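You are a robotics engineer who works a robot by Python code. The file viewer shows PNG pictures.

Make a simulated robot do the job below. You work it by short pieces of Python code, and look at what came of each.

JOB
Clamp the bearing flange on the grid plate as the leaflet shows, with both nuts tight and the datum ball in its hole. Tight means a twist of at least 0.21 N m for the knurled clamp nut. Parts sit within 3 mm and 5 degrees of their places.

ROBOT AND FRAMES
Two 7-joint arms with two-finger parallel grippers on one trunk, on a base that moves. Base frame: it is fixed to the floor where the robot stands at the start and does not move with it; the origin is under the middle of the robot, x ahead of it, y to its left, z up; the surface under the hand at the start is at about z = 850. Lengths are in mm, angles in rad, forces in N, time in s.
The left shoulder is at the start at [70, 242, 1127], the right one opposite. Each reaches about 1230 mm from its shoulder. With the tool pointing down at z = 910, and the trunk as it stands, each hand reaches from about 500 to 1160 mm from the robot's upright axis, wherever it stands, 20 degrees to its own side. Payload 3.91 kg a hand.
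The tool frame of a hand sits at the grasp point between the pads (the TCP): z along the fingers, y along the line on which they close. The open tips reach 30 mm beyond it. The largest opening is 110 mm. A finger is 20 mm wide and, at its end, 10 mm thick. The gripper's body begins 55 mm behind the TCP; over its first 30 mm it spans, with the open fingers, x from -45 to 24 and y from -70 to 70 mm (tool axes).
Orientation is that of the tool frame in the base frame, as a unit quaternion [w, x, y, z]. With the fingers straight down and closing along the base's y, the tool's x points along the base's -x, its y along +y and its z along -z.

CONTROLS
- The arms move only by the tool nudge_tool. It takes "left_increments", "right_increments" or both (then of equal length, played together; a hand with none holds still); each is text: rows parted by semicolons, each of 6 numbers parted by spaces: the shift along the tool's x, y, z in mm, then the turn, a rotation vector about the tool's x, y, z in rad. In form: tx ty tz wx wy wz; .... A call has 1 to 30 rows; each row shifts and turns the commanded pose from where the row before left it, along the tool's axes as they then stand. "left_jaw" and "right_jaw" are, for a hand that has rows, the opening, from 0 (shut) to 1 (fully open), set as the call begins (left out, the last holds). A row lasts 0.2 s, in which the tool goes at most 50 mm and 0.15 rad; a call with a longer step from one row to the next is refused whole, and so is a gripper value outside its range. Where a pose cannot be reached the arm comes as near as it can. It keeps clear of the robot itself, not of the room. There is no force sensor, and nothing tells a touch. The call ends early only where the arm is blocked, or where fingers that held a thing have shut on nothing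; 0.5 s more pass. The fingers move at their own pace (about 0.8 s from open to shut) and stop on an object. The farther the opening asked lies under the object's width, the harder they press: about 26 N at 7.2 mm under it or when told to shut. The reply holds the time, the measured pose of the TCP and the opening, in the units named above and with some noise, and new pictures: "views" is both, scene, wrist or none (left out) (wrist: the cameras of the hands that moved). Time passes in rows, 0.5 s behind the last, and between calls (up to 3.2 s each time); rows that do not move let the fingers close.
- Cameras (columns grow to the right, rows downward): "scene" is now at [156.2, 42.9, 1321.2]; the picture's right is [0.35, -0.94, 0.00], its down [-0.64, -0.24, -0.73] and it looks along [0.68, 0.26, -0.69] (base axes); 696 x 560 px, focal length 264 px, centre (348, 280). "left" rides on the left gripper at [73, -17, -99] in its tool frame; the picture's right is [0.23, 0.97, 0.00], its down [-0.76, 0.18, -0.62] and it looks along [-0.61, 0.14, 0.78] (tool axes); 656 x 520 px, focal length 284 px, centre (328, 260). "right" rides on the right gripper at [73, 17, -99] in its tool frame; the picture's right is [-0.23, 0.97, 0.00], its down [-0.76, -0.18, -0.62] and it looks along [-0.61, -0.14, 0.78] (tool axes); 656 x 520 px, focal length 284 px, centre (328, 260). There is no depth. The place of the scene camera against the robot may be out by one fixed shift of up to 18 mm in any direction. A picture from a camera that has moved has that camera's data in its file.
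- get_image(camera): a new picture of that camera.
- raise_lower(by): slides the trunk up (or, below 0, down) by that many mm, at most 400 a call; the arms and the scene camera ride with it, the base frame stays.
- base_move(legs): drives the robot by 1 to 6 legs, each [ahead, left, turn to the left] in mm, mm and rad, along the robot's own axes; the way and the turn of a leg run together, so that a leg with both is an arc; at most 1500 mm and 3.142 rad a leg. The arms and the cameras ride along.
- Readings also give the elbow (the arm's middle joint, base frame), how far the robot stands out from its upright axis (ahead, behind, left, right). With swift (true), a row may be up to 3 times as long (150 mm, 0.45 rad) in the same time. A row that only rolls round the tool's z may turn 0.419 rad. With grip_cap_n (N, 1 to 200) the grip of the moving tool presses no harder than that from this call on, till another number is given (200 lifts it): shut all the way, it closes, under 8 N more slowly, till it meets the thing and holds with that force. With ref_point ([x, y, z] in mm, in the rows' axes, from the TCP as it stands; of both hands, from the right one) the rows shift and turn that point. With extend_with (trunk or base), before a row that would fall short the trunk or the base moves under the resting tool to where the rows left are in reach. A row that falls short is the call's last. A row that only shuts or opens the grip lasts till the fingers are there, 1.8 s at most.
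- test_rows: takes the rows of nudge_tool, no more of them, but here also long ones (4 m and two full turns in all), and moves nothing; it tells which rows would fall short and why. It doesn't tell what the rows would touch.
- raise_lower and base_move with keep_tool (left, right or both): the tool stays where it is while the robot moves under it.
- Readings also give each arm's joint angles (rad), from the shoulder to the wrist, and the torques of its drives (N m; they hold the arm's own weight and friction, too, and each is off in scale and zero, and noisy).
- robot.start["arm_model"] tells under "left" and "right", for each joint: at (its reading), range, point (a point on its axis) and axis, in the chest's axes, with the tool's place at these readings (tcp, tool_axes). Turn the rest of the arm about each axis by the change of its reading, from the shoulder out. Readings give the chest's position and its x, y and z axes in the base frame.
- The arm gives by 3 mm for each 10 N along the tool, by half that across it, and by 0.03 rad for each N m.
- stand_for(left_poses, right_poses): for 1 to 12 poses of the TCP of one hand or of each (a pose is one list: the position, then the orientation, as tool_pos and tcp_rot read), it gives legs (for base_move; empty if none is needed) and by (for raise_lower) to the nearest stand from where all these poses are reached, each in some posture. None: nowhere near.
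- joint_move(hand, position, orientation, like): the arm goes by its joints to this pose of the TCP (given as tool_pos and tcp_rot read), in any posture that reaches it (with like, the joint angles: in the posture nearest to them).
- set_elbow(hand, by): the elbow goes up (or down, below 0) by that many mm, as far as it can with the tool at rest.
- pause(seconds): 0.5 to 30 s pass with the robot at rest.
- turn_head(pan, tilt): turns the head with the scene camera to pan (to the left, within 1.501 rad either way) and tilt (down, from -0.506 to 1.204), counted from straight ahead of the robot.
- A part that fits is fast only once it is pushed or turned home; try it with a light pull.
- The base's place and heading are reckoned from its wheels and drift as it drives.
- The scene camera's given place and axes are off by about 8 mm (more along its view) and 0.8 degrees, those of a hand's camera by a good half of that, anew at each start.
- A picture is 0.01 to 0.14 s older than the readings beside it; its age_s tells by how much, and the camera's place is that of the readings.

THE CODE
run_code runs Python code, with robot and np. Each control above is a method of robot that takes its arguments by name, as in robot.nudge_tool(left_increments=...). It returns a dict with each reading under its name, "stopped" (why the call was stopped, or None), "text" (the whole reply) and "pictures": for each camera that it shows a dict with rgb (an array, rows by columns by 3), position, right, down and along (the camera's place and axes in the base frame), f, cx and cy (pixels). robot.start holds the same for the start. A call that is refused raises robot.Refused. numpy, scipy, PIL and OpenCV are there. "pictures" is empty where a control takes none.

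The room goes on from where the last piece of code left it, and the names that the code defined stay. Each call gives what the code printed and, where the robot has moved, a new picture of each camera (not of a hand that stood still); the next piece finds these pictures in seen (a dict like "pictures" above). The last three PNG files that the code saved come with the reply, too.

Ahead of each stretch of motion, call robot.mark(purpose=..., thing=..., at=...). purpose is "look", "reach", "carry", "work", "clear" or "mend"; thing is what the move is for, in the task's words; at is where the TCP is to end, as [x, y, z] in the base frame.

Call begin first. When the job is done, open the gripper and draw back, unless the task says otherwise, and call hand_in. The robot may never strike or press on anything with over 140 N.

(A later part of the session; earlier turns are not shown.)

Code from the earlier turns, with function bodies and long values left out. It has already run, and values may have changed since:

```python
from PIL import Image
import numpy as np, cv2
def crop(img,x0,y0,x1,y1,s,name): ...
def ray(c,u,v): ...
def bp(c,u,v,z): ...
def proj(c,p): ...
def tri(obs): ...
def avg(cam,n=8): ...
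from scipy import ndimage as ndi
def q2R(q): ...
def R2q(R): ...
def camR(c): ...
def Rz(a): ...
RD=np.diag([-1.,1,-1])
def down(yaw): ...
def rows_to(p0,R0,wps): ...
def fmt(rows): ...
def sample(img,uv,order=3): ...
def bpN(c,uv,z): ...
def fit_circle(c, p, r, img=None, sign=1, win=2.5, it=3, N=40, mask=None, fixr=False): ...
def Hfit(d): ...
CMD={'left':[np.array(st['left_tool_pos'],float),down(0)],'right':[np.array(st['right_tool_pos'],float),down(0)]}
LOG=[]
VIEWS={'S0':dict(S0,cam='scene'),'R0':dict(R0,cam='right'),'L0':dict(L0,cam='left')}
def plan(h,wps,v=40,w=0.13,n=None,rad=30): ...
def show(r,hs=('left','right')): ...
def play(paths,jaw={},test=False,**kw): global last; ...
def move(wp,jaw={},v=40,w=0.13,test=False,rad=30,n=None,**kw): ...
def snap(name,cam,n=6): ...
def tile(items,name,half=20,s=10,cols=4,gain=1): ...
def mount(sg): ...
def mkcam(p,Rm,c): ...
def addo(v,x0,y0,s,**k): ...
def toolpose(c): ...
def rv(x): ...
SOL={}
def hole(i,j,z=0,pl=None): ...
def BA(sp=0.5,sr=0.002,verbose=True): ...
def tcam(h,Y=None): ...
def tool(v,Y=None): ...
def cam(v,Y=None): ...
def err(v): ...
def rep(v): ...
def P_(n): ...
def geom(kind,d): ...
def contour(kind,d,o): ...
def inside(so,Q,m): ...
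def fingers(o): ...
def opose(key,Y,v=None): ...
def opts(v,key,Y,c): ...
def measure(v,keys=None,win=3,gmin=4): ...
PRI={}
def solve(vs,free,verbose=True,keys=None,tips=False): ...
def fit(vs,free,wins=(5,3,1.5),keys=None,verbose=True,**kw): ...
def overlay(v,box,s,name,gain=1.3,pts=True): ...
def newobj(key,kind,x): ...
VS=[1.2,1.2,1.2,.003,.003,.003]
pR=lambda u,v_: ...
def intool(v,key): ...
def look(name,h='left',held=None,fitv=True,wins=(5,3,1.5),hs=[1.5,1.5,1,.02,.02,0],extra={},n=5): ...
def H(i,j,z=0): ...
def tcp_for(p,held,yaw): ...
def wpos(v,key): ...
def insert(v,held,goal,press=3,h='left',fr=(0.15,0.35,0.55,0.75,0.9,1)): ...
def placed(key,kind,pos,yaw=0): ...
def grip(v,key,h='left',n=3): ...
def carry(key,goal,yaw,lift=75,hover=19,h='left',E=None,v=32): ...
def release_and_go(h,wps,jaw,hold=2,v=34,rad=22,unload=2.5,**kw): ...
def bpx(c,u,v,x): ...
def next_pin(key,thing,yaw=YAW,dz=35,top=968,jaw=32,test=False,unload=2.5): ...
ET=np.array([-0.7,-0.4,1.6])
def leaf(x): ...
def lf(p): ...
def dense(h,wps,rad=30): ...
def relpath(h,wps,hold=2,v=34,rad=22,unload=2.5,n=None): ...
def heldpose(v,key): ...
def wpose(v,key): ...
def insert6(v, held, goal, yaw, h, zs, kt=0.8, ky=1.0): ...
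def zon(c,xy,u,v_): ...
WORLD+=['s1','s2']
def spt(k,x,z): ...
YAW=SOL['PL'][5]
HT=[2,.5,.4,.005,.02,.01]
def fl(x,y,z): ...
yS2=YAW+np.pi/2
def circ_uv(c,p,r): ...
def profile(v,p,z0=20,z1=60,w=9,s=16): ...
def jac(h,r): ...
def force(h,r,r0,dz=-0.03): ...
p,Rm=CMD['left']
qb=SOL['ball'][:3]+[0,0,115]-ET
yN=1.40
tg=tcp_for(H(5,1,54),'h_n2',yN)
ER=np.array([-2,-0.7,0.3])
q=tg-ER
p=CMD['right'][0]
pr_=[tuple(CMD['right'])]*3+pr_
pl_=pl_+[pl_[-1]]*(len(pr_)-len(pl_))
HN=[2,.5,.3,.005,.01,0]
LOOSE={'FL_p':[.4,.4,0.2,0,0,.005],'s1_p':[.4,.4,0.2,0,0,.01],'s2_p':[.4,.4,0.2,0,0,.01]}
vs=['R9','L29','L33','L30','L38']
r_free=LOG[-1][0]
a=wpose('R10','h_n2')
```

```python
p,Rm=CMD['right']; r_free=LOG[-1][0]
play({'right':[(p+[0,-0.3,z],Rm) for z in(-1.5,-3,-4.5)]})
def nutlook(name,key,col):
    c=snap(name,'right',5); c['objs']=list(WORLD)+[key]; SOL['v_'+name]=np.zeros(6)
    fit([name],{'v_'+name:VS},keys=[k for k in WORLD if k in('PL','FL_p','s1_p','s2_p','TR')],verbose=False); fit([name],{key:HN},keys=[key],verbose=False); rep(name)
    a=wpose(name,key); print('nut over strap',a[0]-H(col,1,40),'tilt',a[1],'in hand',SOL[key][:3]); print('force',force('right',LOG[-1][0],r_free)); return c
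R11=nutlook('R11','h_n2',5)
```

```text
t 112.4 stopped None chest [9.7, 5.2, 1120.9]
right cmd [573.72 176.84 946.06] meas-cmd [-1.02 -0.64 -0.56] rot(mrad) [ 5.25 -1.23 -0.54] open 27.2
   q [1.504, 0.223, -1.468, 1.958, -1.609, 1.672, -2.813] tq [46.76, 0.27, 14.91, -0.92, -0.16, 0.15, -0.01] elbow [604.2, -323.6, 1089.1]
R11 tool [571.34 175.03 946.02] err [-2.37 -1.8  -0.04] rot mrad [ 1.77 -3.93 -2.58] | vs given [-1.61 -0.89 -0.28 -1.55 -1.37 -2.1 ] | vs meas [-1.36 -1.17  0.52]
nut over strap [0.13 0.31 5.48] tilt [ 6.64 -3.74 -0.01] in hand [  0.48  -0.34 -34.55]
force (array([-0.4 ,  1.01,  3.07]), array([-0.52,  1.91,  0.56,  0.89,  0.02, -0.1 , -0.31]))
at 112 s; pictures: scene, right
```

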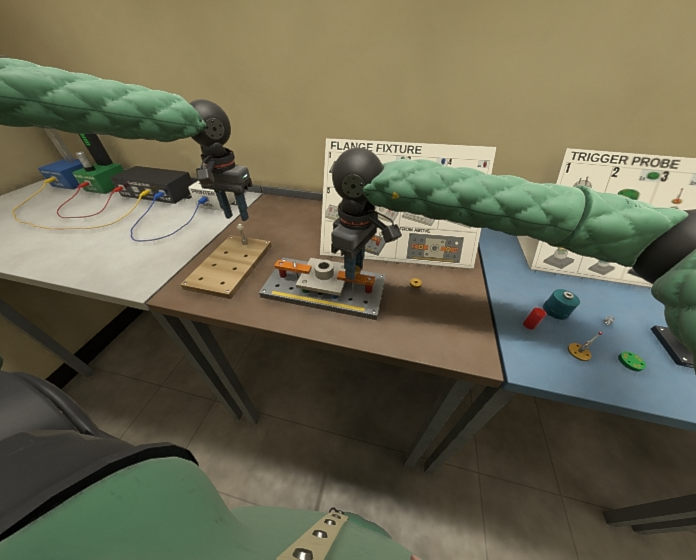

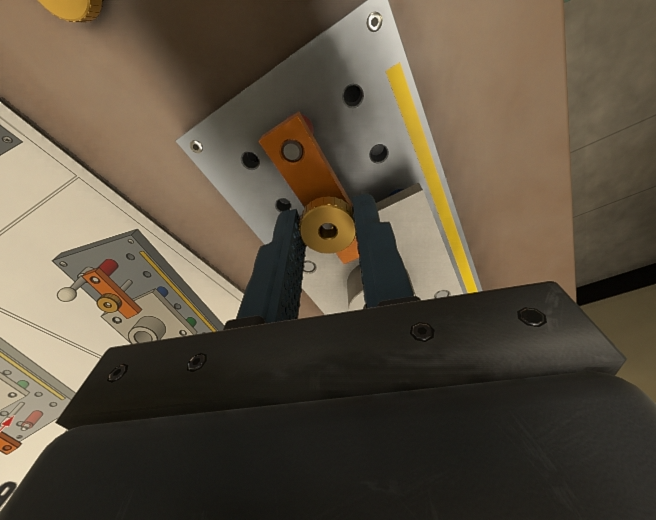

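```python
def roll(h,ang,dz=0,pre=[],step=0.41,shift=np.zeros(3)):
    n=1
    prof=lambda n:np.minimum(1,np.minimum(np.arange(n)+1,n-np.arange(n))/2.0)
    while prof(n).sum()*step<abs(ang): n+=1
    f=np.cumsum(prof(n)); f/=f[-1]; p,Rm=pre[-1] if pre else CMD[h]
    return list(pre)+[(p+Rm[:,2]*dz*x+shift*x,Rm@Rz(ang*x)) for x in f]
robot.mark(purpose='work',thing='first knurled clamp nut (screw down)',at=[571.5,175,940.5])
p,Rm=CMD['right']
path=roll('right',5.6,1.1,pre=[(p+[0,-0.2,-1.5],Rm)])
play({'right':path},test=True)
try: play({'right':path})
except robot.Refused as e: print('refused',e)
else: R12=nutlook('R12','h_n2',5)
```

```text
16 rows every row is in reach
t 116.0 stopped None chest [8.4, 4.7, 1119.9]
right cmd [573.72 176.63 943.46] meas-cmd [-0.42 -0.13  0.84] rot(mrad) [-1.02  1.04  3.99] open 26.9
   q [1.447, 0.215, -1.414, 1.953, -1.641, 1.737, 2.777] tq [47.19, -1.04, 15.15, -2.81, -0.48, 0.33, 0.06] elbow [600.3, -322.2, 1062.0]
R12 tool [571.71 174.96 944.87] err [-2.01 -1.68  1.41] rot mrad [-4.27 -1.    5.41] | vs given [-0.47  0.04 -0.88 -2.13 -3.71  1.39] | vs meas [-1.59 -1.54  0.57]
nut over strap [0.11 0.29 4.39] tilt [-9.23  0.85 -0.02] in hand [  0.52  -0.45 -34.47]
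force (array([-1.84,  1.13,  2.8 ]), array([-0.5 , -0.12,  0.5 , -0.28,  0.  ,  0.01, -0.24]))
at 116 s; pictures: scene, right
```

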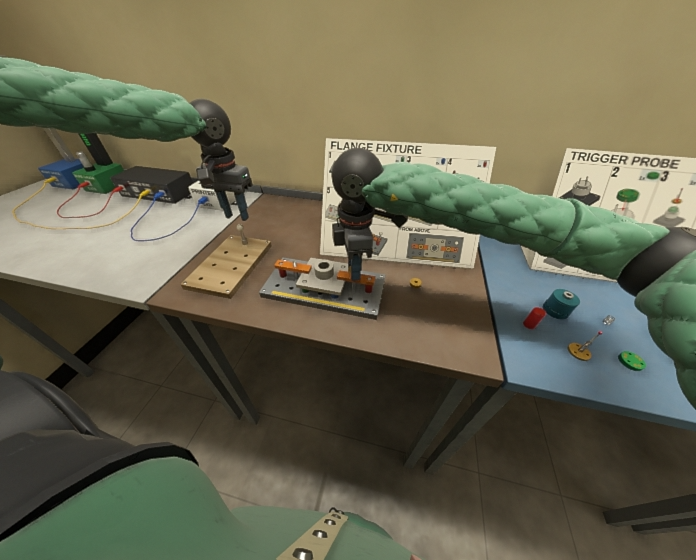

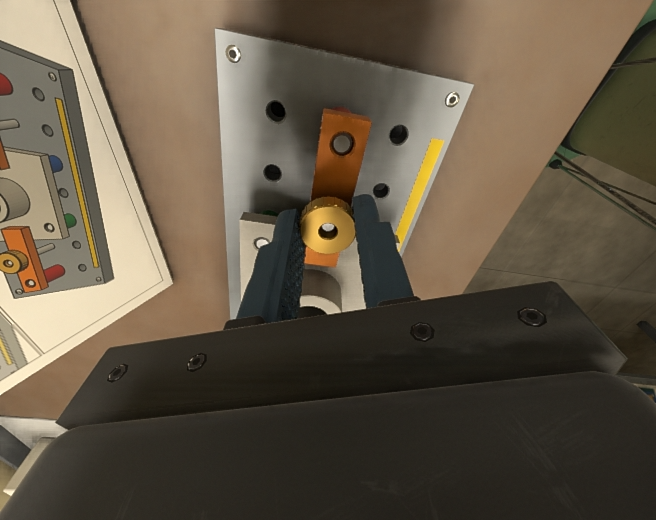

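```python
def stroke(ang=5.7,back=5.7,up=0.0,shift=np.zeros(3),feed=None):
    p,Rm=CMD['right']
    r=play({'right':roll('right',-back,-up,pre=[(p,Rm)]*2,shift=np.array(shift))},jaw={'right':40}); assert not r['stopped']
    global r_free; r_free=r
    p,Rm=CMD['right']
    r=play({'right':roll('right',ang,ang*1.25/2/np.pi if feed is None else feed,pre=[(p,Rm)]*2)},jaw={'right':0}); assert not r['stopped']
stroke(up=1.0,back=5.65)
HN=[2,.5,1.0,.005,.01,0]
R13=nutlook('R13','h_n2',5)
```

```text
t 120.1 stopped None chest [8.9, 4.5, 1119.9]
right cmd [573.72 176.64 944.46] meas-cmd [-0.22 -1.04 -0.46] rot(mrad) [-5.86  2.36  4.78] open 40.3
   q [1.525, 0.222, -1.492, 1.951, -1.592, 1.656, -2.868] tq [48.77, -3.38, 16.42, 0.34, 0.18, 0.03, 0.07] elbow [602.9, -324.9, 1099.9]
t 124.2 stopped None chest [8.7, 4.2, 1119.9]
right cmd [573.72 176.63 943.33] meas-cmd [-1.32 -0.63 -0.03] rot(mrad) [-0.97  1.11 -6.04] open 26.6
   q [1.445, 0.215, -1.415, 1.953, -1.644, 1.733, 2.834] tq [48.84, -4.87, 17.37, 0.25, -0.53, -0.47, 0.16] elbow [605.0, -318.3, 1060.5]
R13 tool [571.88 174.63 942.87] err [-1.84 -2.01 -0.45] rot mrad [-2.44 -0.64 -4.21] | vs given [-1.79 -0.66  0.04 -1.97 -1.97 -0.9 ] | vs meas [-0.52 -1.37 -0.43]
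nut over strap [-0.11  0.02  3.53] tilt [-8.58 -1.38 -0.01] in hand [  0.7   -0.08 -33.34]
force (array([-2.43, -2.97, -0.1 ]), array([-0.47, -0.95,  0.27,  1.1 , -0.09,  0.07,  0.09]))
at 124 s; pictures: scene, right
```

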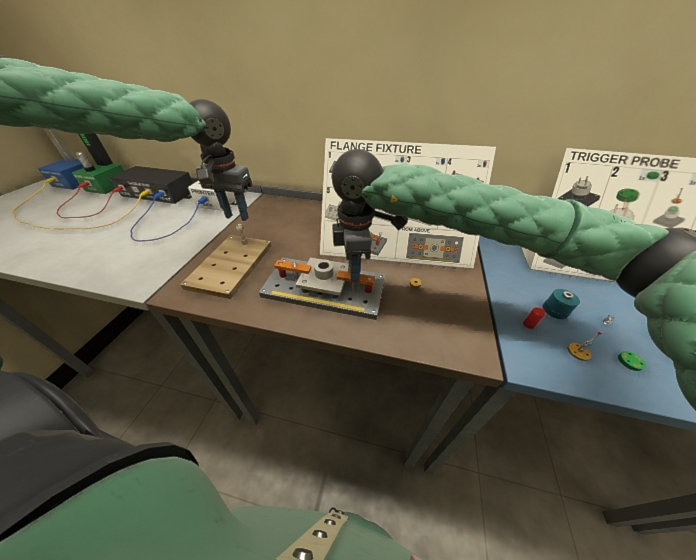

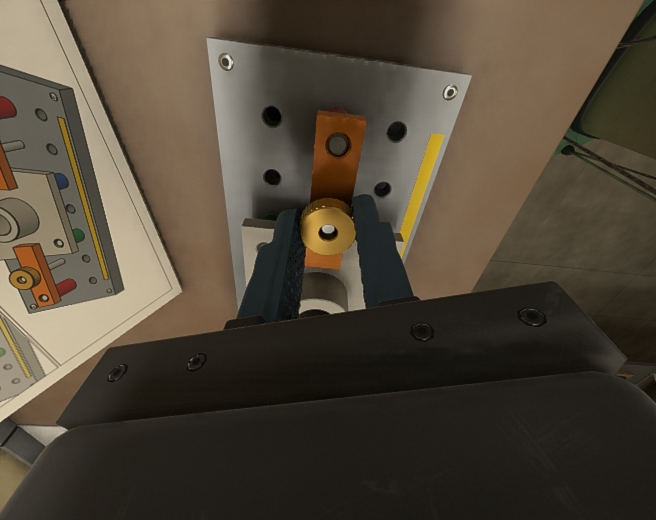

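```python
stroke(up=0.7)
R14=nutlook('R14','h_n2',5)
stroke()
R15=nutlook('R15','h_n2',5)
tile([(VIEWS[v],328,225,[]) for v in('R12','R13','R14','R15')],'b.png',half=36,s=9,cols=2,gain=1.2)
```

```text
t 128.5 stopped None chest [8.9, 4.5, 1119.9]
right cmd [573.72 176.64 944.03] meas-cmd [-0.42 -2.14  0.07] rot(mrad) [-4.54  0.86  3.29] open 39.6
   q [1.524, 0.223, -1.489, 1.955, -1.593, 1.656, -2.868] tq [50.45, -2.9, 16.67, -0.5, 0.02, 0.13, 0.14] elbow [606.0, -326.7, 1101.4]
t 132.7 stopped None chest [8.8, 4.3, 1119.9]
right cmd [573.72 176.63 942.89] meas-cmd [-0.02 -1.23  1.71] rot(mrad) [-0.97  1.12 -4.34] open 27.2
   q [1.447, 0.215, -1.417, 1.955, -1.644, 1.735, 2.836] tq [48.39, -3.82, 15.48, -0.2, -0.24, -0.39, -0.23] elbow [604.1, -320.0, 1060.6]
R14 tool [571.87 174.39 943.63] err [-1.84 -2.25  0.73] rot mrad [-4.65 -4.68 -4.18] | vs given [-0.96 -0.7  -0.35 -3.1  -1.69 -0.33] | vs meas [-1.83 -1.01 -0.97]
nut over strap [-0.34 -0.16  2.53] tilt [-15.32  -9.36   0.01] in hand [  1.     0.19 -35.09]
force (array([-0.63, -2.54,  3.7 ]), array([-0.36, -0.06,  0.28,  0.8 , -0.04,  0.01, -0.37]))
t 136.7 stopped None chest [8.9, 4.5, 1119.9]
right cmd [573.72 176.63 942.89] meas-cmd [ 0.18 -1.03 -0.09] rot(mrad) [0.12 7.66 1.95] open 39.8
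   q [1.524, 0.223, -1.491, 1.951, -1.59, 1.651, -2.868] tq [49.06, -1.68, 16.0, -1.87, -0.03, 0.15, 0.25] elbow [605.2, -324.5, 1098.8]
t 140.8 stopped None chest [9.0, 4.9, 1119.4]
right cmd [573.72 176.63 941.76] meas-cmd [-1.12 -0.43  0.44] rot(mrad) [1.78 1.77 0.11] open 26.7
   q [1.447, 0.218, -1.419, 1.957, -1.646, 1.728, 2.833] tq [49.29, -1.8, 17.15, -0.88, -0.59, 0.55, 0.24] elbow [601.5, -321.2, 1059.5]
R15 tool [571.95 174.21 941.3 ] err [-1.77 -2.42 -0.46] rot mrad [ 0.4  -2.13 -1.59] | vs given [-0.75 -0.67  0.12 -1.5  -2.24 -0.76] | vs meas [-0.65 -1.99 -0.9 ]
nut over strap [-0.44  0.08  1.09] tilt [-6.09 -5.1   0.01] in hand [  1.25   0.15 -34.2 ]
force (array([-2.06,  1.06, -1.23]), array([-0.8 , -1.45,  0.48,  1.88, -0.15,  0.1 , -0.01]))
at 141 s; pictures: scene, b.png
```

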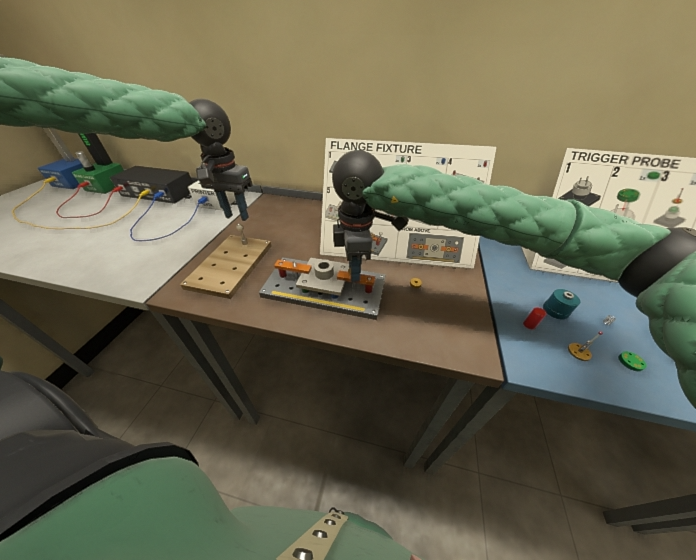

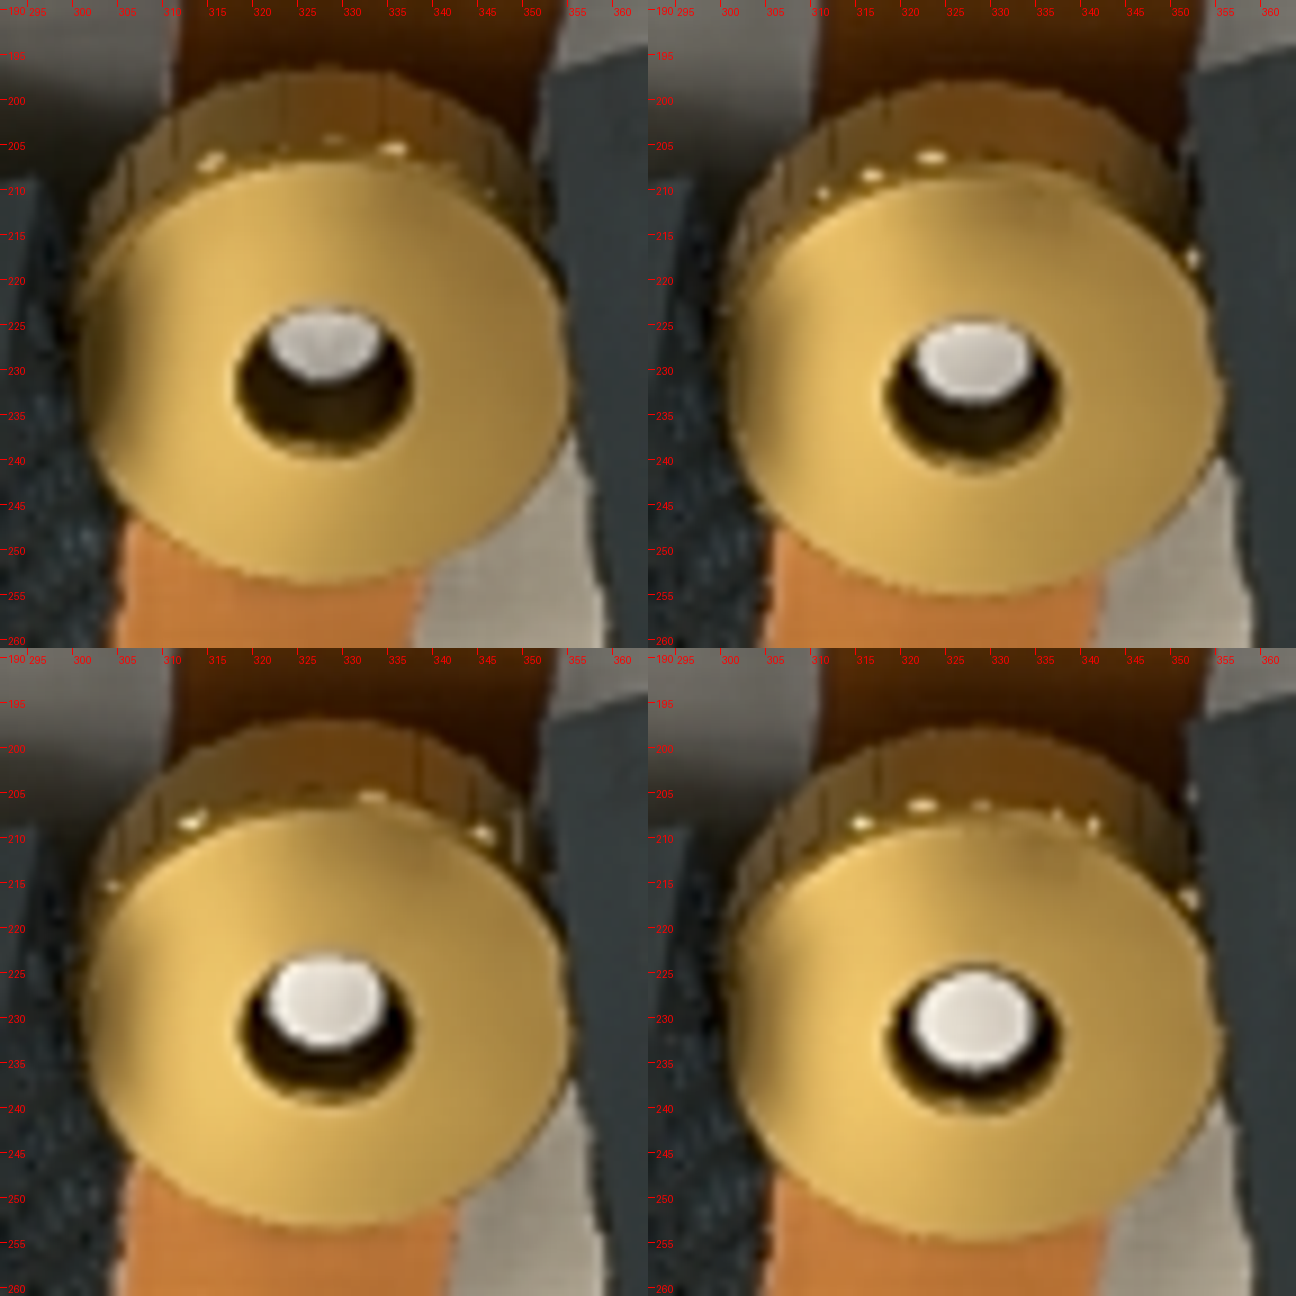

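```python
p,Rm=CMD['right']
r_free=play({'right':roll('right',-5.7,0,pre=[(p,Rm)]*2)},jaw={'right':40})
p,Rm=CMD['right']
r=play({'right':roll('right',4.2,0.83,pre=[(p,Rm)]*4)},jaw={'right':0},grip_cap_n=20)
R16=nutlook('R16','h_n2',5)
```

```text
t 144.9 stopped None chest [8.7, 4.5, 1119.5]
right cmd [573.72 176.63 941.76] meas-cmd [-0.82 -0.23  0.94] rot(mrad) [-6.21 -3.29  4.79] open 39.8
   q [1.527, 0.223, -1.496, 1.953, -1.595, 1.651, -2.868] tq [49.36, -2.06, 16.57, -0.52, 0.22, 0.14, 0.2] elbow [604.0, -327.8, 1100.8]
t 148.9 stopped None chest [10.0, 5.2, 1120.5]
right cmd [573.71 176.63 940.93] meas-cmd [-1.41 -0.13  0.97] rot(mrad) [-1.49 -1.75  7.12] open 27.7
   q [1.475, 0.218, -1.449, 1.955, -1.628, 1.7, 1.33] tq [48.16, -4.45, 16.7, 0.32, 0.44, -0.38, 0.43] elbow [603.0, -323.8, 1076.5]
R16 tool [572.32 175.17 940.94] err [-1.39 -1.46  0.01] rot mrad [ 0.24 -2.02  5.37] | vs given [-0.55 -0.17  0.86  0.49 -0.26  0.61] | vs meas [ 0.02 -1.33 -0.96]
nut over strap [-0.32 -0.25  1.41] tilt [-2.85 -0.42  0.  ] in hand [  0.96  -0.15 -33.52]
force (array([ 1.55, -2.34,  0.9 ]), array([-0.44, -0.59,  0.36,  0.2 , -0.03,  0.04,  0.23]))
at 149 s; pictures: scene, right
```

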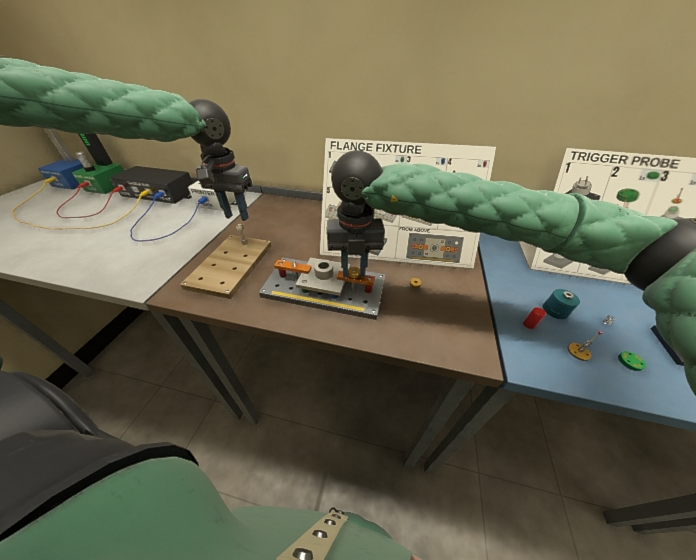

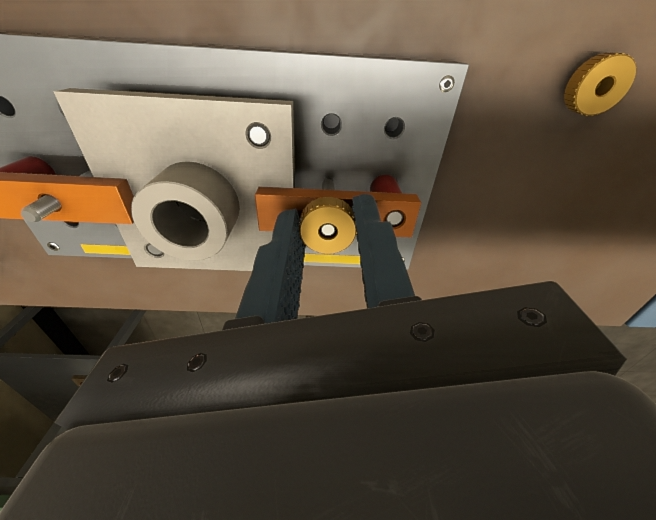

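```python
def studdepth(v,col):
    c=cam(v); g=c['rgb'].astype(float)
    f1=fit_circle(c,H(col,1,54),3.0,img=g[...,2],sign=-1,win=2.5,mask=lambda th:np.cos(th-np.arctan2(*(H(col,1)-c['position'])[1::-1]))>-0.1,fixr=True,N=60)
    key='tmpn'; newobj(key,'nut',[*H(col,1,42),0,0,0]); old=VIEWS[v]['objs']; VIEWS[v]['objs']=[key]
    fit([v],{key:[.3,.3,5,0,0,0]},wins=(5,3),verbose=False)
    SOL[key][:2]=f1['p'][:2]; PRI[key]=SOL[key].copy()
    fit([v],{key:[.01,.01,5,0,0,0]},wins=(3,1.5),verbose=False); VIEWS[v]['objs']=old
    return round(SOL[key][2]-906,2),f1['p'][:2]-H(col,1)[:2]
for v in('R12','R13','R14','R15','R16'): print(v,studdepth(v,5))
print([l[0]['right_joint torques'][6] for l in LOG[-40:]])
S5=snap('S5','scene',10)
tile([(VIEWS['R15'],328,225,[]),(R16,328,225,[]),(S5,354,272,[])],'b.png',half=36,s=8,cols=3,gain=1.2)
```

```text
R12 (np.float64(3.98), array([-0.15,  0.62]))
R13 (np.float64(2.96), array([-0.05,  0.5 ]))
R14 (np.float64(1.77), array([-0.05,  0.52]))
R15 (np.float64(0.67), array([-0.04,  0.45]))
R16 (np.float64(1.5), array([-0.37, -0.03]))
[0.15, 0.14, 0.13, 0.14, 0.12, 0.17, 0.41, 0.17, 0.11, 0.16, 0.33, 0.21, -0.01, 0.39, 0.17, 0.37, -0.01, 0.33, 0.23, 0.01, 0.1, 0.1, 0.26, 0.17, 0.08, 0.33, 0.04, 0.04, 0.14, 0.3, -0.01, 0.06, 0.07, 0.16, 0.14, -0.23, 0.25, 0.24, 0.2, 0.43]
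at 149 s; pictures: b.png
```

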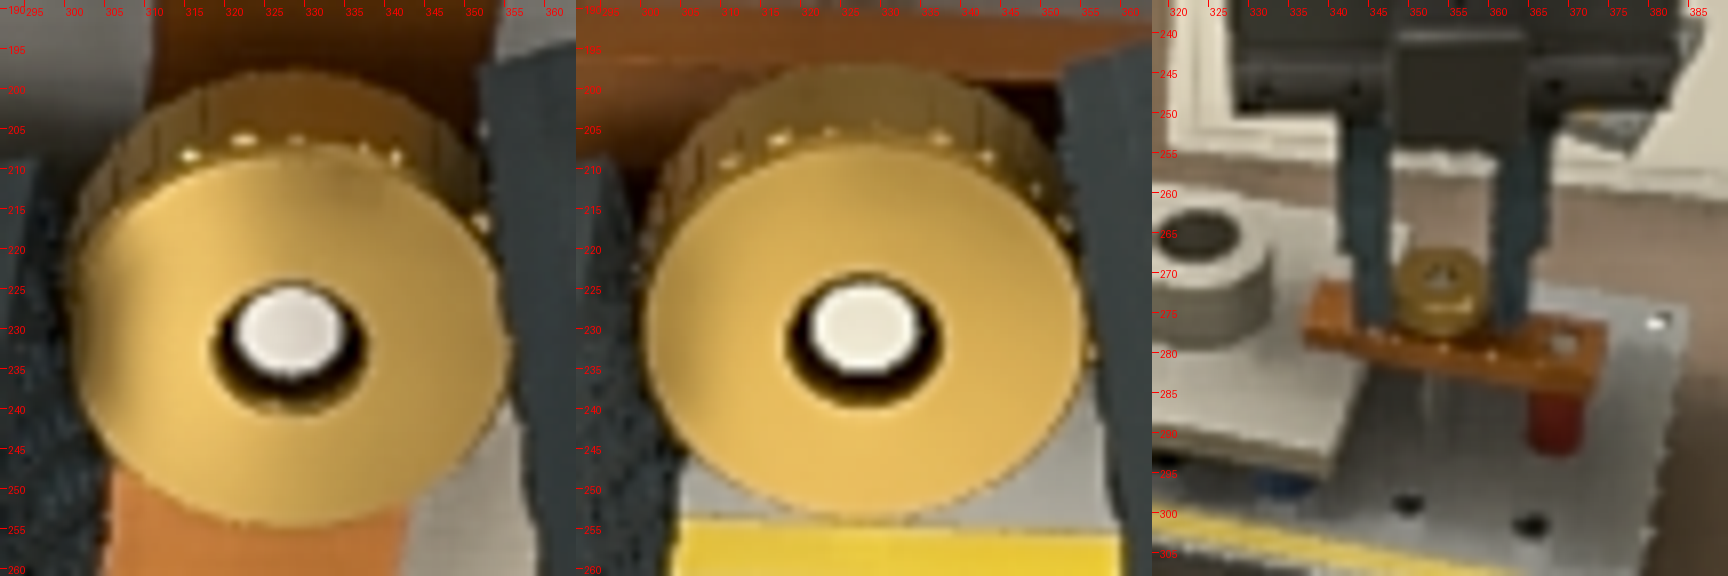

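```python
robot.mark(purpose='work',thing='first knurled clamp nut (tighten)',at=[571.8,175,941])
p,Rm=CMD['right']
r=play({'right':roll('right',0.5,0.0,pre=[(p,Rm)]*2,step=0.2)},jaw={'right':0},grip_cap_n=200)
R17=nutlook('R17','h_n2',5); print(studdepth('R17',5))
```

```text
t 150.5 stopped None chest [9.8, 5.5, 1120.5]
right cmd [573.71 176.63 940.93] meas-cmd [-1.51 -1.13 -0.23] rot(mrad) [0.54 1.12 2.4 ] open 26.9
   q [1.466, 0.218, -1.44, 1.955, -1.634, 1.709, 1.831] tq [47.13, -1.75, 14.54, 0.65, -0.13, -0.01, 0.47] elbow [604.3, -323.1, 1068.6]
R17 tool [572.51 175.02 940.68] err [-1.21 -1.61 -0.24] rot mrad [-0.79 -0.09  3.56] | vs given [-0.47 -1.36 -0.56  1.07  1.67  0.86] | vs meas [ 0.31 -0.48 -0.02]
nut over strap [ 0.32 -0.1   1.22] tilt [-2.92 -0.59 -0.  ] in hand [  0.43  -0.06 -33.46]
force (array([-1.1 , -0.88,  4.57]), array([-0.19,  0.11,  0.07,  1.86, -0.09,  0.  ,  0.27]))
(np.float64(0.41), array([-0.21,  0.2 ]))
at 150 s; pictures: scene, right
```

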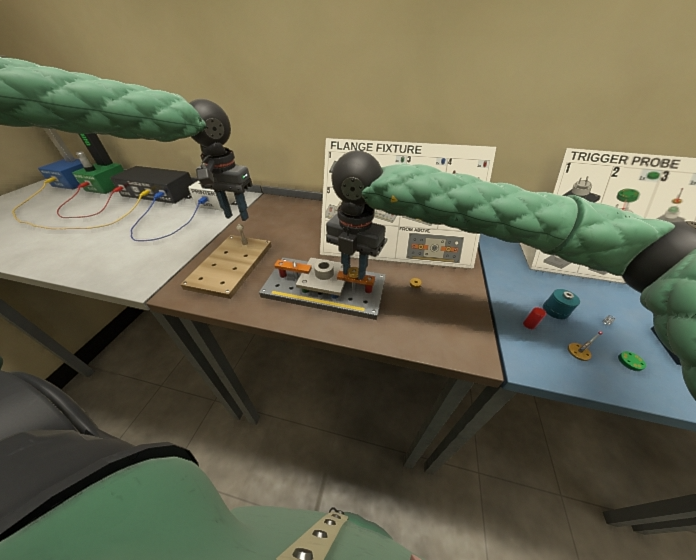

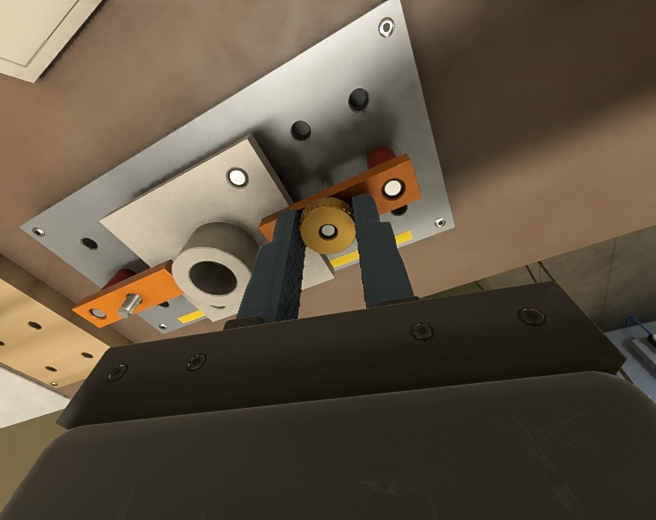

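```python
def knurl(v,key='h_n2'):
    V=VIEWS[v]; keep=SOL[key].copy(); fit([v],{key:[2,.5,0,0,0,0]},keys=[key],verbose=False); x=SOL[key][:3]; SOL[key]=keep
    A,Z=np.meshgrid(np.linspace(-1.2,1.2,1200),np.linspace(15,5.5,110)); Q=np.stack([x[0]-14*np.cos(A),x[1]+14*np.sin(A),x[2]+Z],-1)@RD
    g=sample(V['rgb'].astype(float).mean(2),proj(tcam('right'),Q)); g=g/ndi.gaussian_filter1d(g,40,axis=1); return np.clip(128+(g-1)*500,0,255).astype(np.uint8)
Image.fromarray(np.vstack([np.vstack([knurl(v),np.zeros((6,1200),np.uint8)]) for v in('R10','R11','R12','R15','R16','R17')])).save('a.png')
tile([(R16,328,225,[]),(R17,328,225,[])],'b.png',half=36,s=10,cols=2,gain=1.2)
```

```text
at 150 s; pictures: a.png, b.png
```

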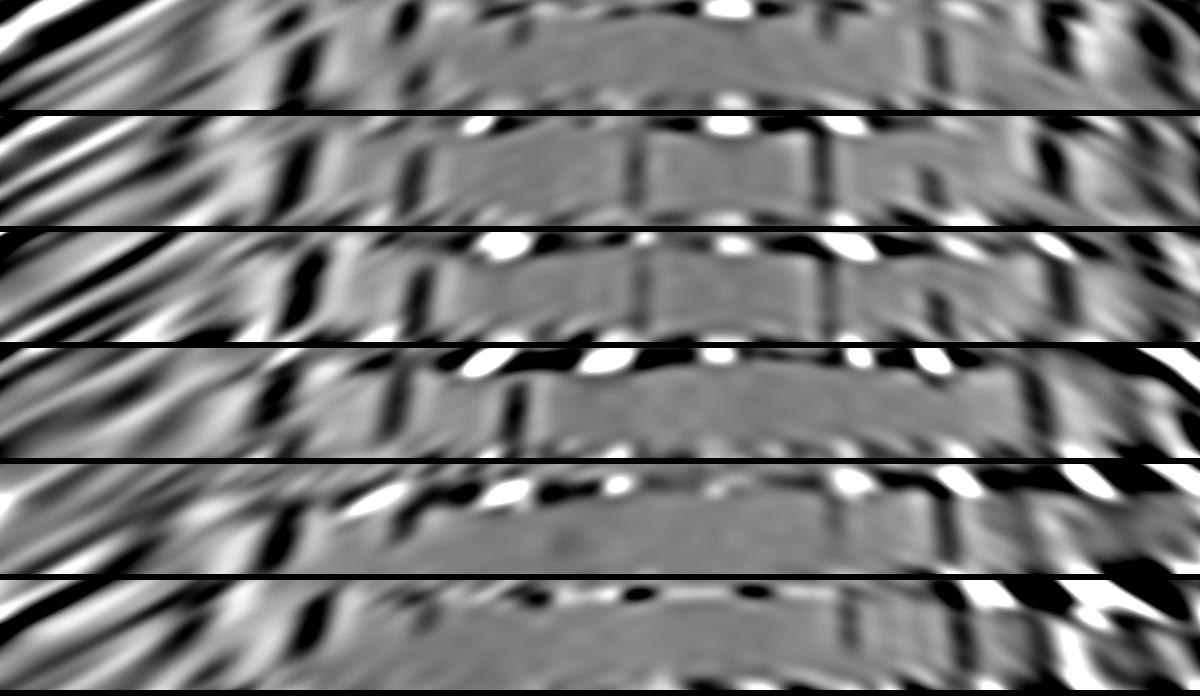

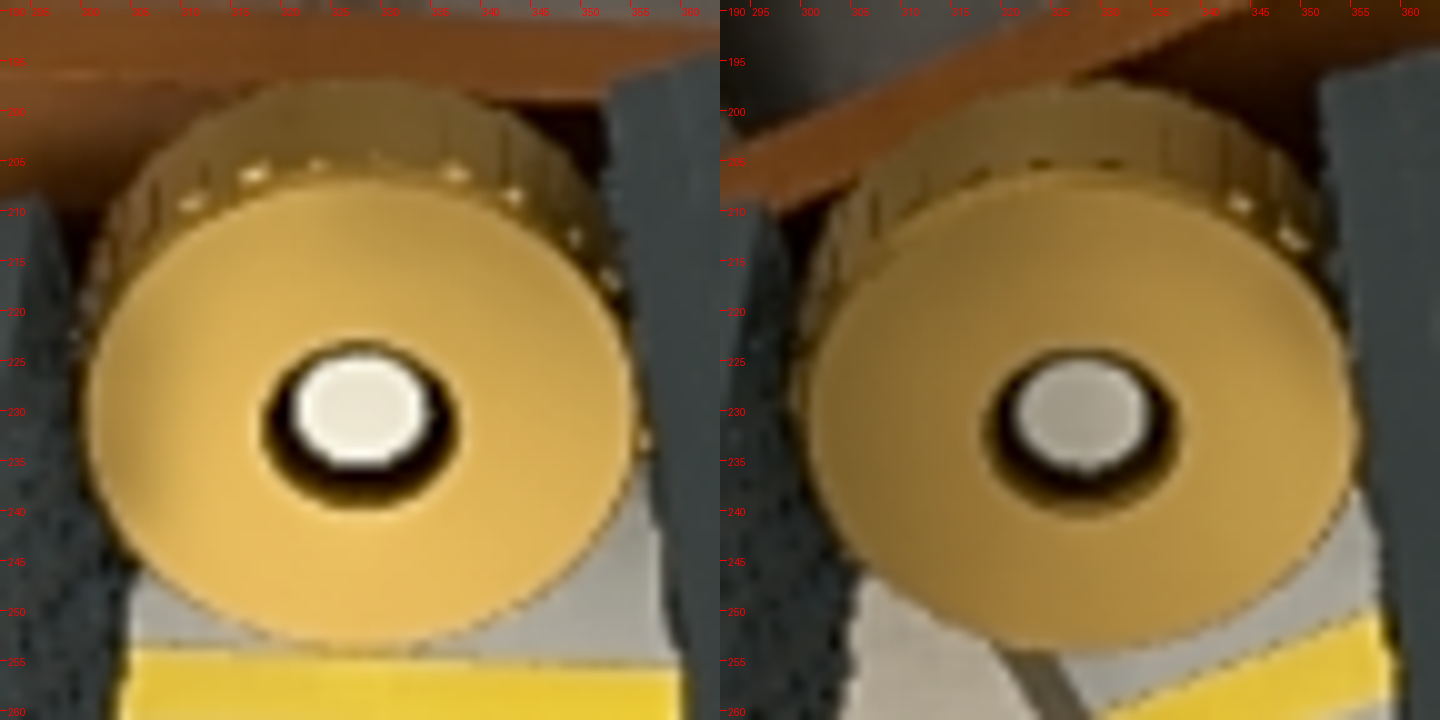

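```python
r=play({'right':roll('right',0.336,0.0,step=0.2)})
R18=nutlook('R18','h_n2',5); print(studdepth('R18',5))
Image.fromarray(np.vstack([np.vstack([knurl(v),np.zeros((6,1200),np.uint8)]) for v in('R16','R17','R18')])).save('a.png')
tile([(R17,328,225,[]),(R18,328,225,[])],'b.png',half=36,s=10,cols=2,gain=1.2)
```

```text
t 151.9 stopped None chest [9.8, 5.7, 1120.4]
right cmd [573.71 176.63 940.93] meas-cmd [-1.81 -1.03 -0.33] rot(mrad) [0.92 1.41 4.9 ] open 27.2
   q [1.459, 0.216, -1.435, 1.955, -1.637, 1.716, 2.168] tq [49.75, -1.24, 17.12, -1.42, -0.73, 0.19, 0.49] elbow [602.5, -323.5, 1068.1]
R18 tool [572.2  174.97 940.75] err [-1.52 -1.66 -0.18] rot mrad [-2.39 -0.41  2.4 ] | vs given [-1.29 -0.86 -0.49  0.4  -0.87  0.94] | vs meas [ 0.3  -0.63  0.15]
nut over strap [0.16 0.11 0.79] tilt [-3.7   4.16  0.01] in hand [  0.43  -0.26 -33.96]
force (array([-4.  , -0.58,  0.19]), array([-0.34, -0.54,  0.2 ,  0.99, -0.07,  0.04,  0.29]))
(np.float64(1.51), array([-0.18,  0.41]))
at 152 s; pictures: scene, right, a.png, b.png
```

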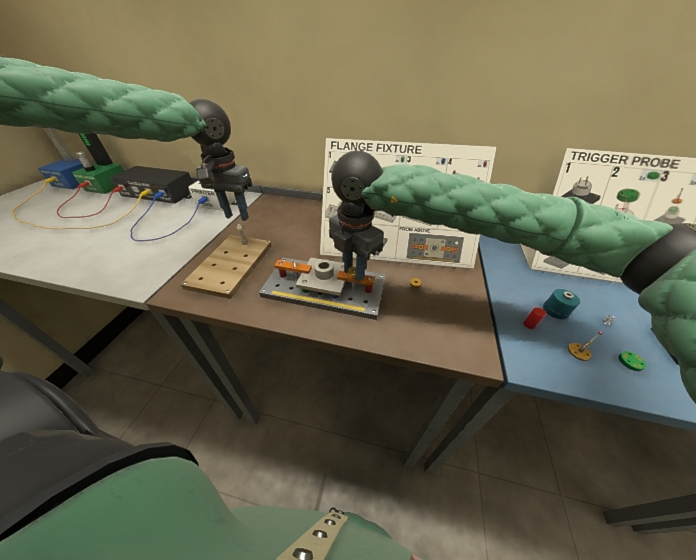

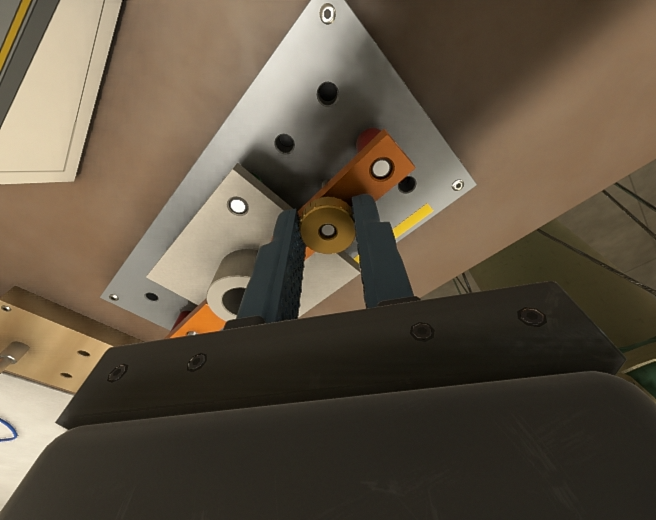

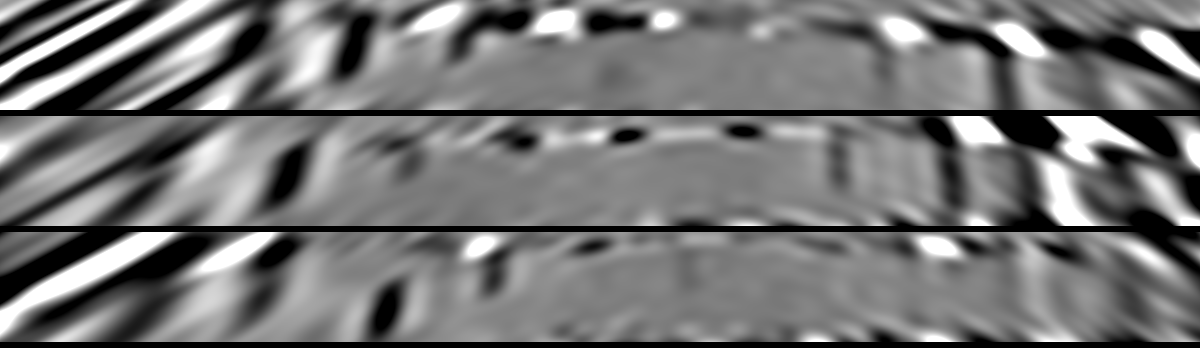

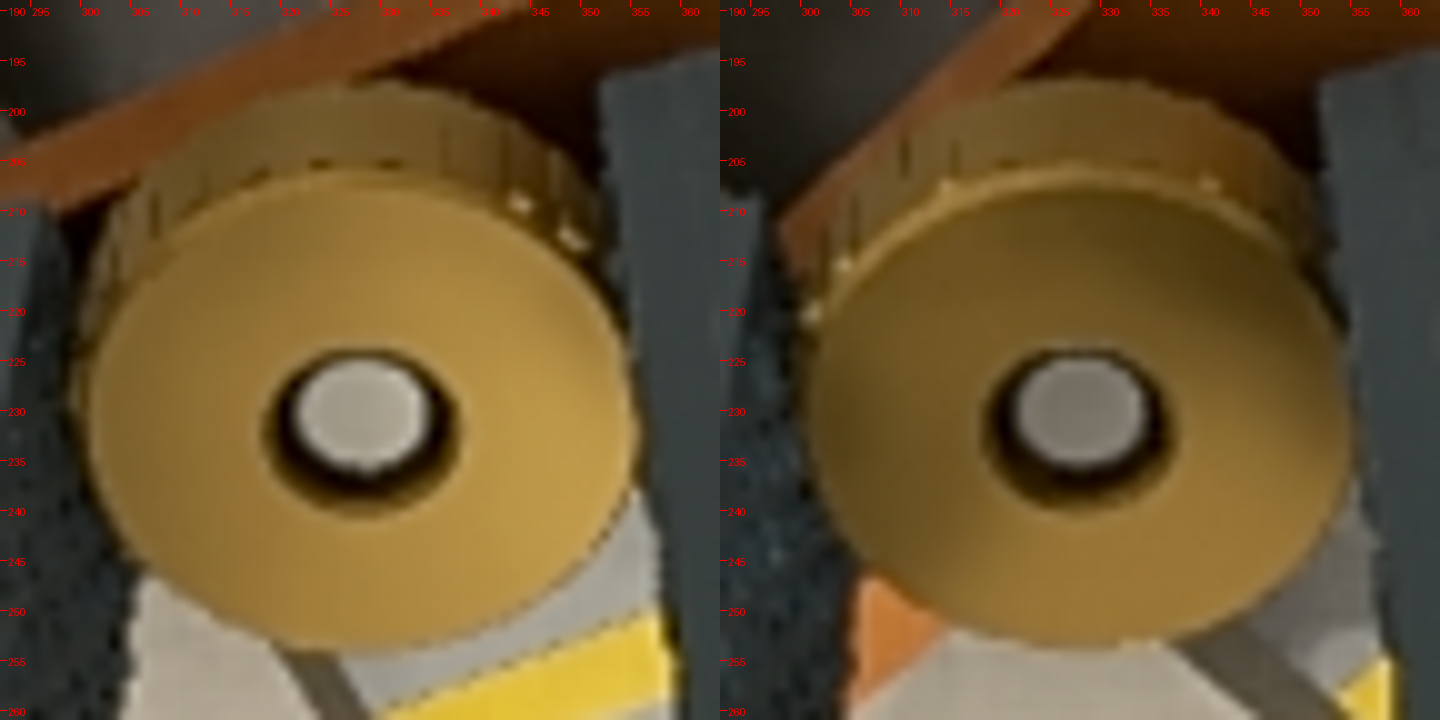

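```python
r=play({'right':roll('right',0.56,0.1,step=0.2)})
R19=nutlook('R19','h_n2',5); print(studdepth('R19',5))
def knurl(v,x=(0.43,-0.2,-33.9)):
    V=VIEWS[v]
    A,Z=np.meshgrid(np.linspace(-1.2,1.2,1200),np.linspace(16,5.5,110)); Q=np.stack([x[0]-14*np.cos(A),x[1]+14*np.sin(A),x[2]+Z],-1)@RD
    g=sample(V['rgb'].astype(float).mean(2),proj(tcam('right'),Q)); g=g/ndi.gaussian_filter1d(g,40,axis=1); return np.clip(128+(g-1)*500,0,255).astype(np.uint8)
def kn(vs,**k): Image.fromarray(np.vstack([np.vstack([knurl(v,**k),np.zeros((6,1200),np.uint8)]) for v in vs])).save('a.png')
kn(['R16','R17','R18','R19'])
tile([(VIEWS[v],328,225,[]) for v in('R15','R18','R19')],'b.png',half=36,s=8,cols=3,gain=1.2)
```

```text
t 153.2 stopped None chest [9.3, 3.9, 1120.6]
right cmd [573.71 176.63 940.83] meas-cmd [-1.31 -1.63  0.77] rot(mrad) [-3.   -2.56  1.09] open 26.9
   q [1.449, 0.216, -1.422, 1.957, -1.646, 1.73, 2.728] tq [49.42, -0.51, 15.69, 2.21, 0.91, 0.54, 0.43] elbow [604.4, -326.0, 1060.3]
R19 tool [572.13 174.04 941.74] err [-1.59 -2.59  0.91] rot mrad [-5.19 -5.93 -0.25] | vs given [-1.75 -0.61 -0.4  -2.9  -3.69 -0.48] | vs meas [-0.27 -0.96  0.14]
nut over strap [0.46 0.07 1.28] tilt [-19.09  -9.67  -0.02] in hand [  1.24  -0.66 -34.45]
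force (array([ 2.86,  2.66, -0.35]), array([ 0.47,  1.37, -0.42,  1.32, -0.01, -0.08,  0.23]))
(np.float64(0.03), array([-0.2 ,  0.54]))
at 153 s; pictures: scene, right, a.png, b.png
```

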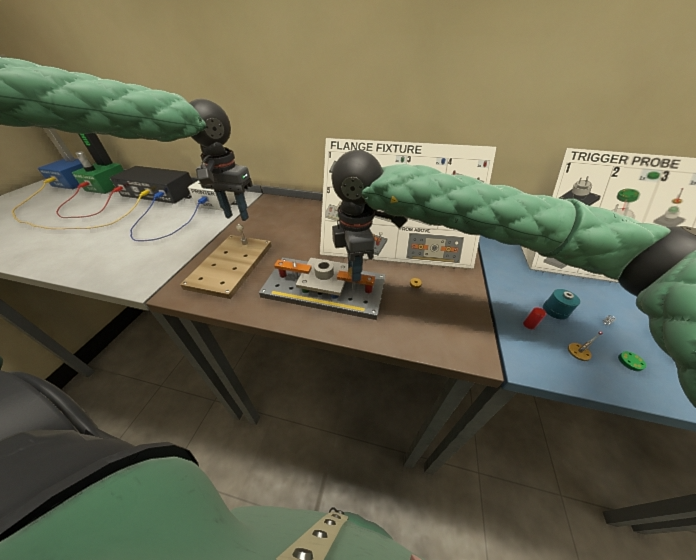

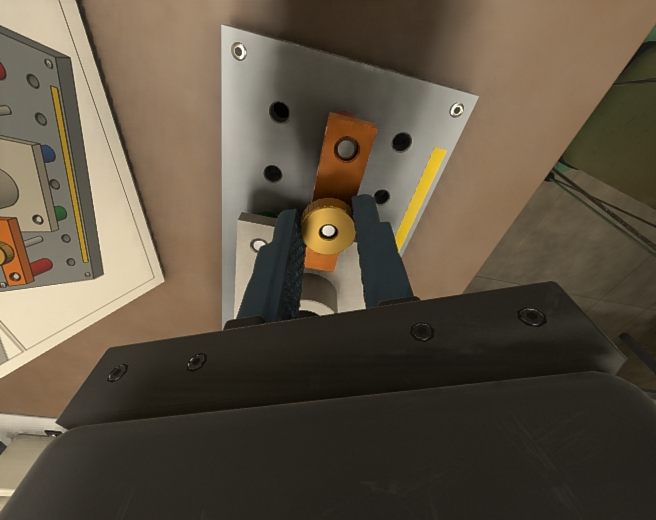

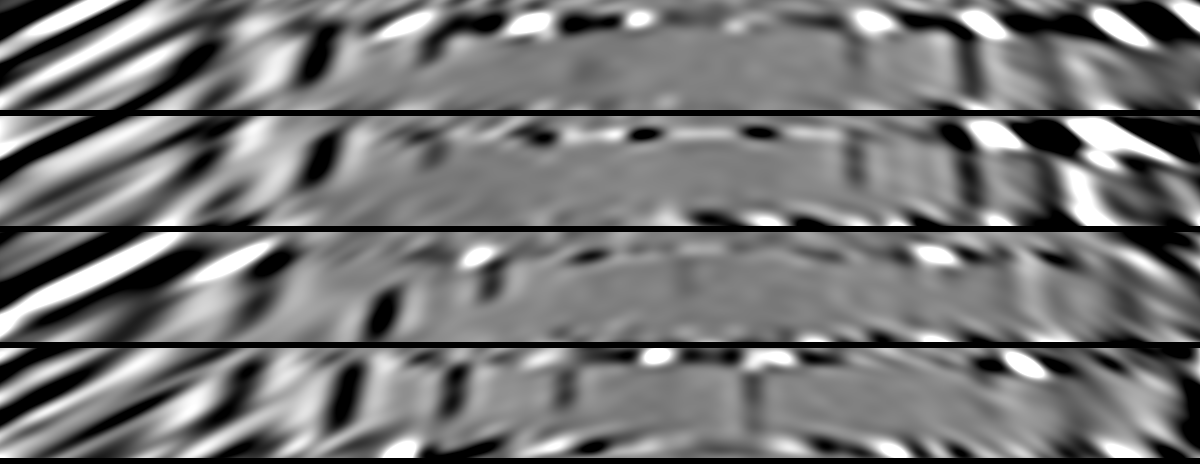

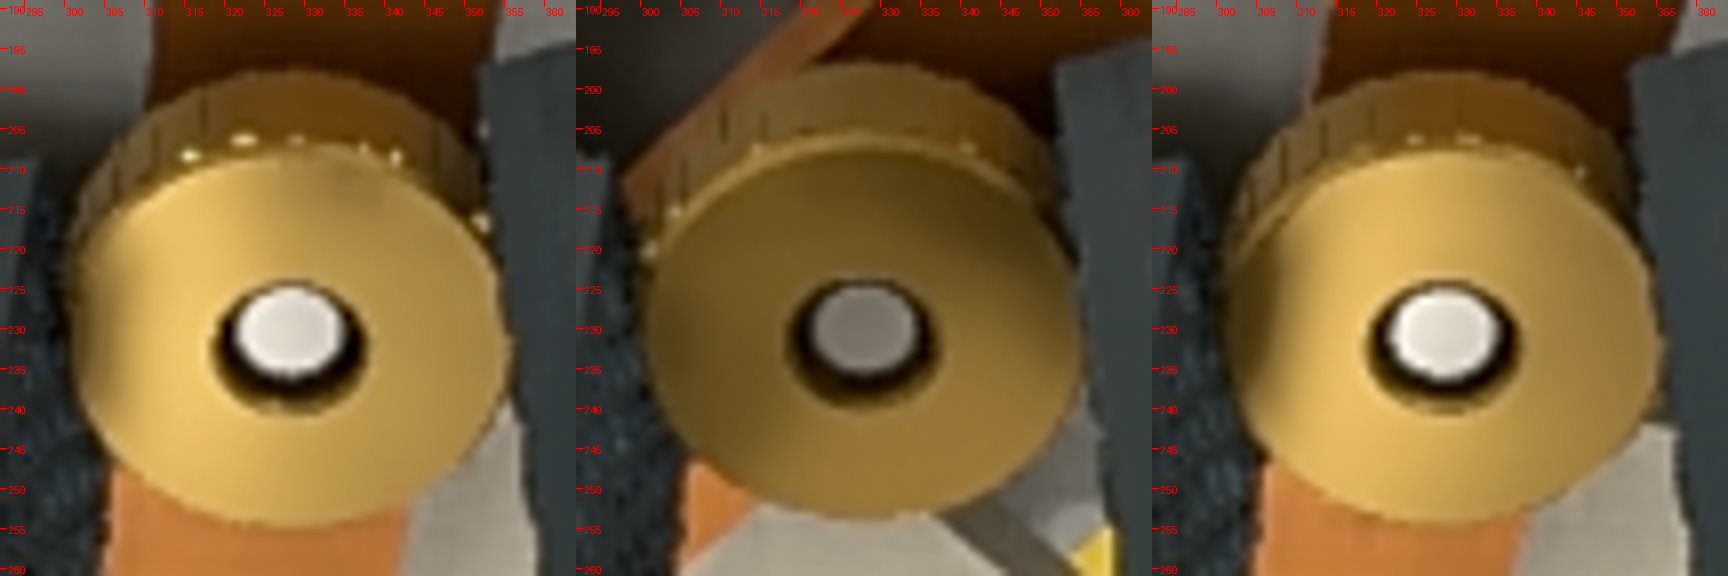

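```python
placed('n2','nut',H(5,1,40.8))
def plan_roll(h,wps,v=34,w=0.38,rad=22):
    # wps: (position, roll about the tool's z so far)
    s,Pp,_=dense(h,[(p,None) for p,_ in wps],rad); pts=[CMD[h][0]]+[np.array(p,float) for p,_ in wps]
    cum=np.r_[0,np.cumsum(np.linalg.norm(np.diff(pts,axis=0),axis=1))]; a=np.interp(s,cum,[0]+[x for _,x in wps])
    cost=np.r_[0,np.cumsum(np.maximum(np.linalg.norm(np.diff(Pp,axis=0),axis=1)/v,np.abs(np.diff(a))/w)+1e-12)]
    prof=lambda n:np.minimum(1,np.minimum(np.arange(n)+1,n-np.arange(n))/3.0); n=1
    while prof(n).sum()<cost[-1]: n+=1
    f=np.cumsum(prof(n)); ss=np.interp(f/f[-1]*cost[-1],cost,s)
    return [(np.array([np.interp(x,s,Pp[:,k]) for k in range(3)]),CMD[h][1]@Rz(np.interp(x,s,a))) for x in ss]
S6=snap('S6','scene'); print('n1 now',bp(cam('S6'),416,283,863),SOL['n1'][:3]); crop(S6['rgb'],380,260,450,310,8,'a.png')
ER=np.array([-2,-1.8,0.0]); tgr=SOL['n1'][:3]+[0,0,34.3]; q=tgr-ER; p=CMD['right'][0]
path=[tuple(CMD['right'])]*2+plan_roll('right',[([p[0],p[1],982],-0.6),([q[0],q[1],965],-2.9),(q+[0,0,30],-3.5),(q,-3.5)],v=28,rad=[18,35,10,0])
play({'right':path},test=True)
robot.mark(purpose='reach',thing='second knurled clamp nut',at=tgr.tolist())
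try: play({'right':path},jaw={'right':46})
except robot.Refused as e: print('refused',e)
else:
    R20=look('R20','right'); print(heldpose('R20','n1'))
```

```text
n1 now [646.3   38.87 863.  ] [650.55  39.13 848.4 ]
15 rows every row is in reach
refused row 4 steps farther than a row can; nothing moved
at 153 s; pictures: scene, a.png
```

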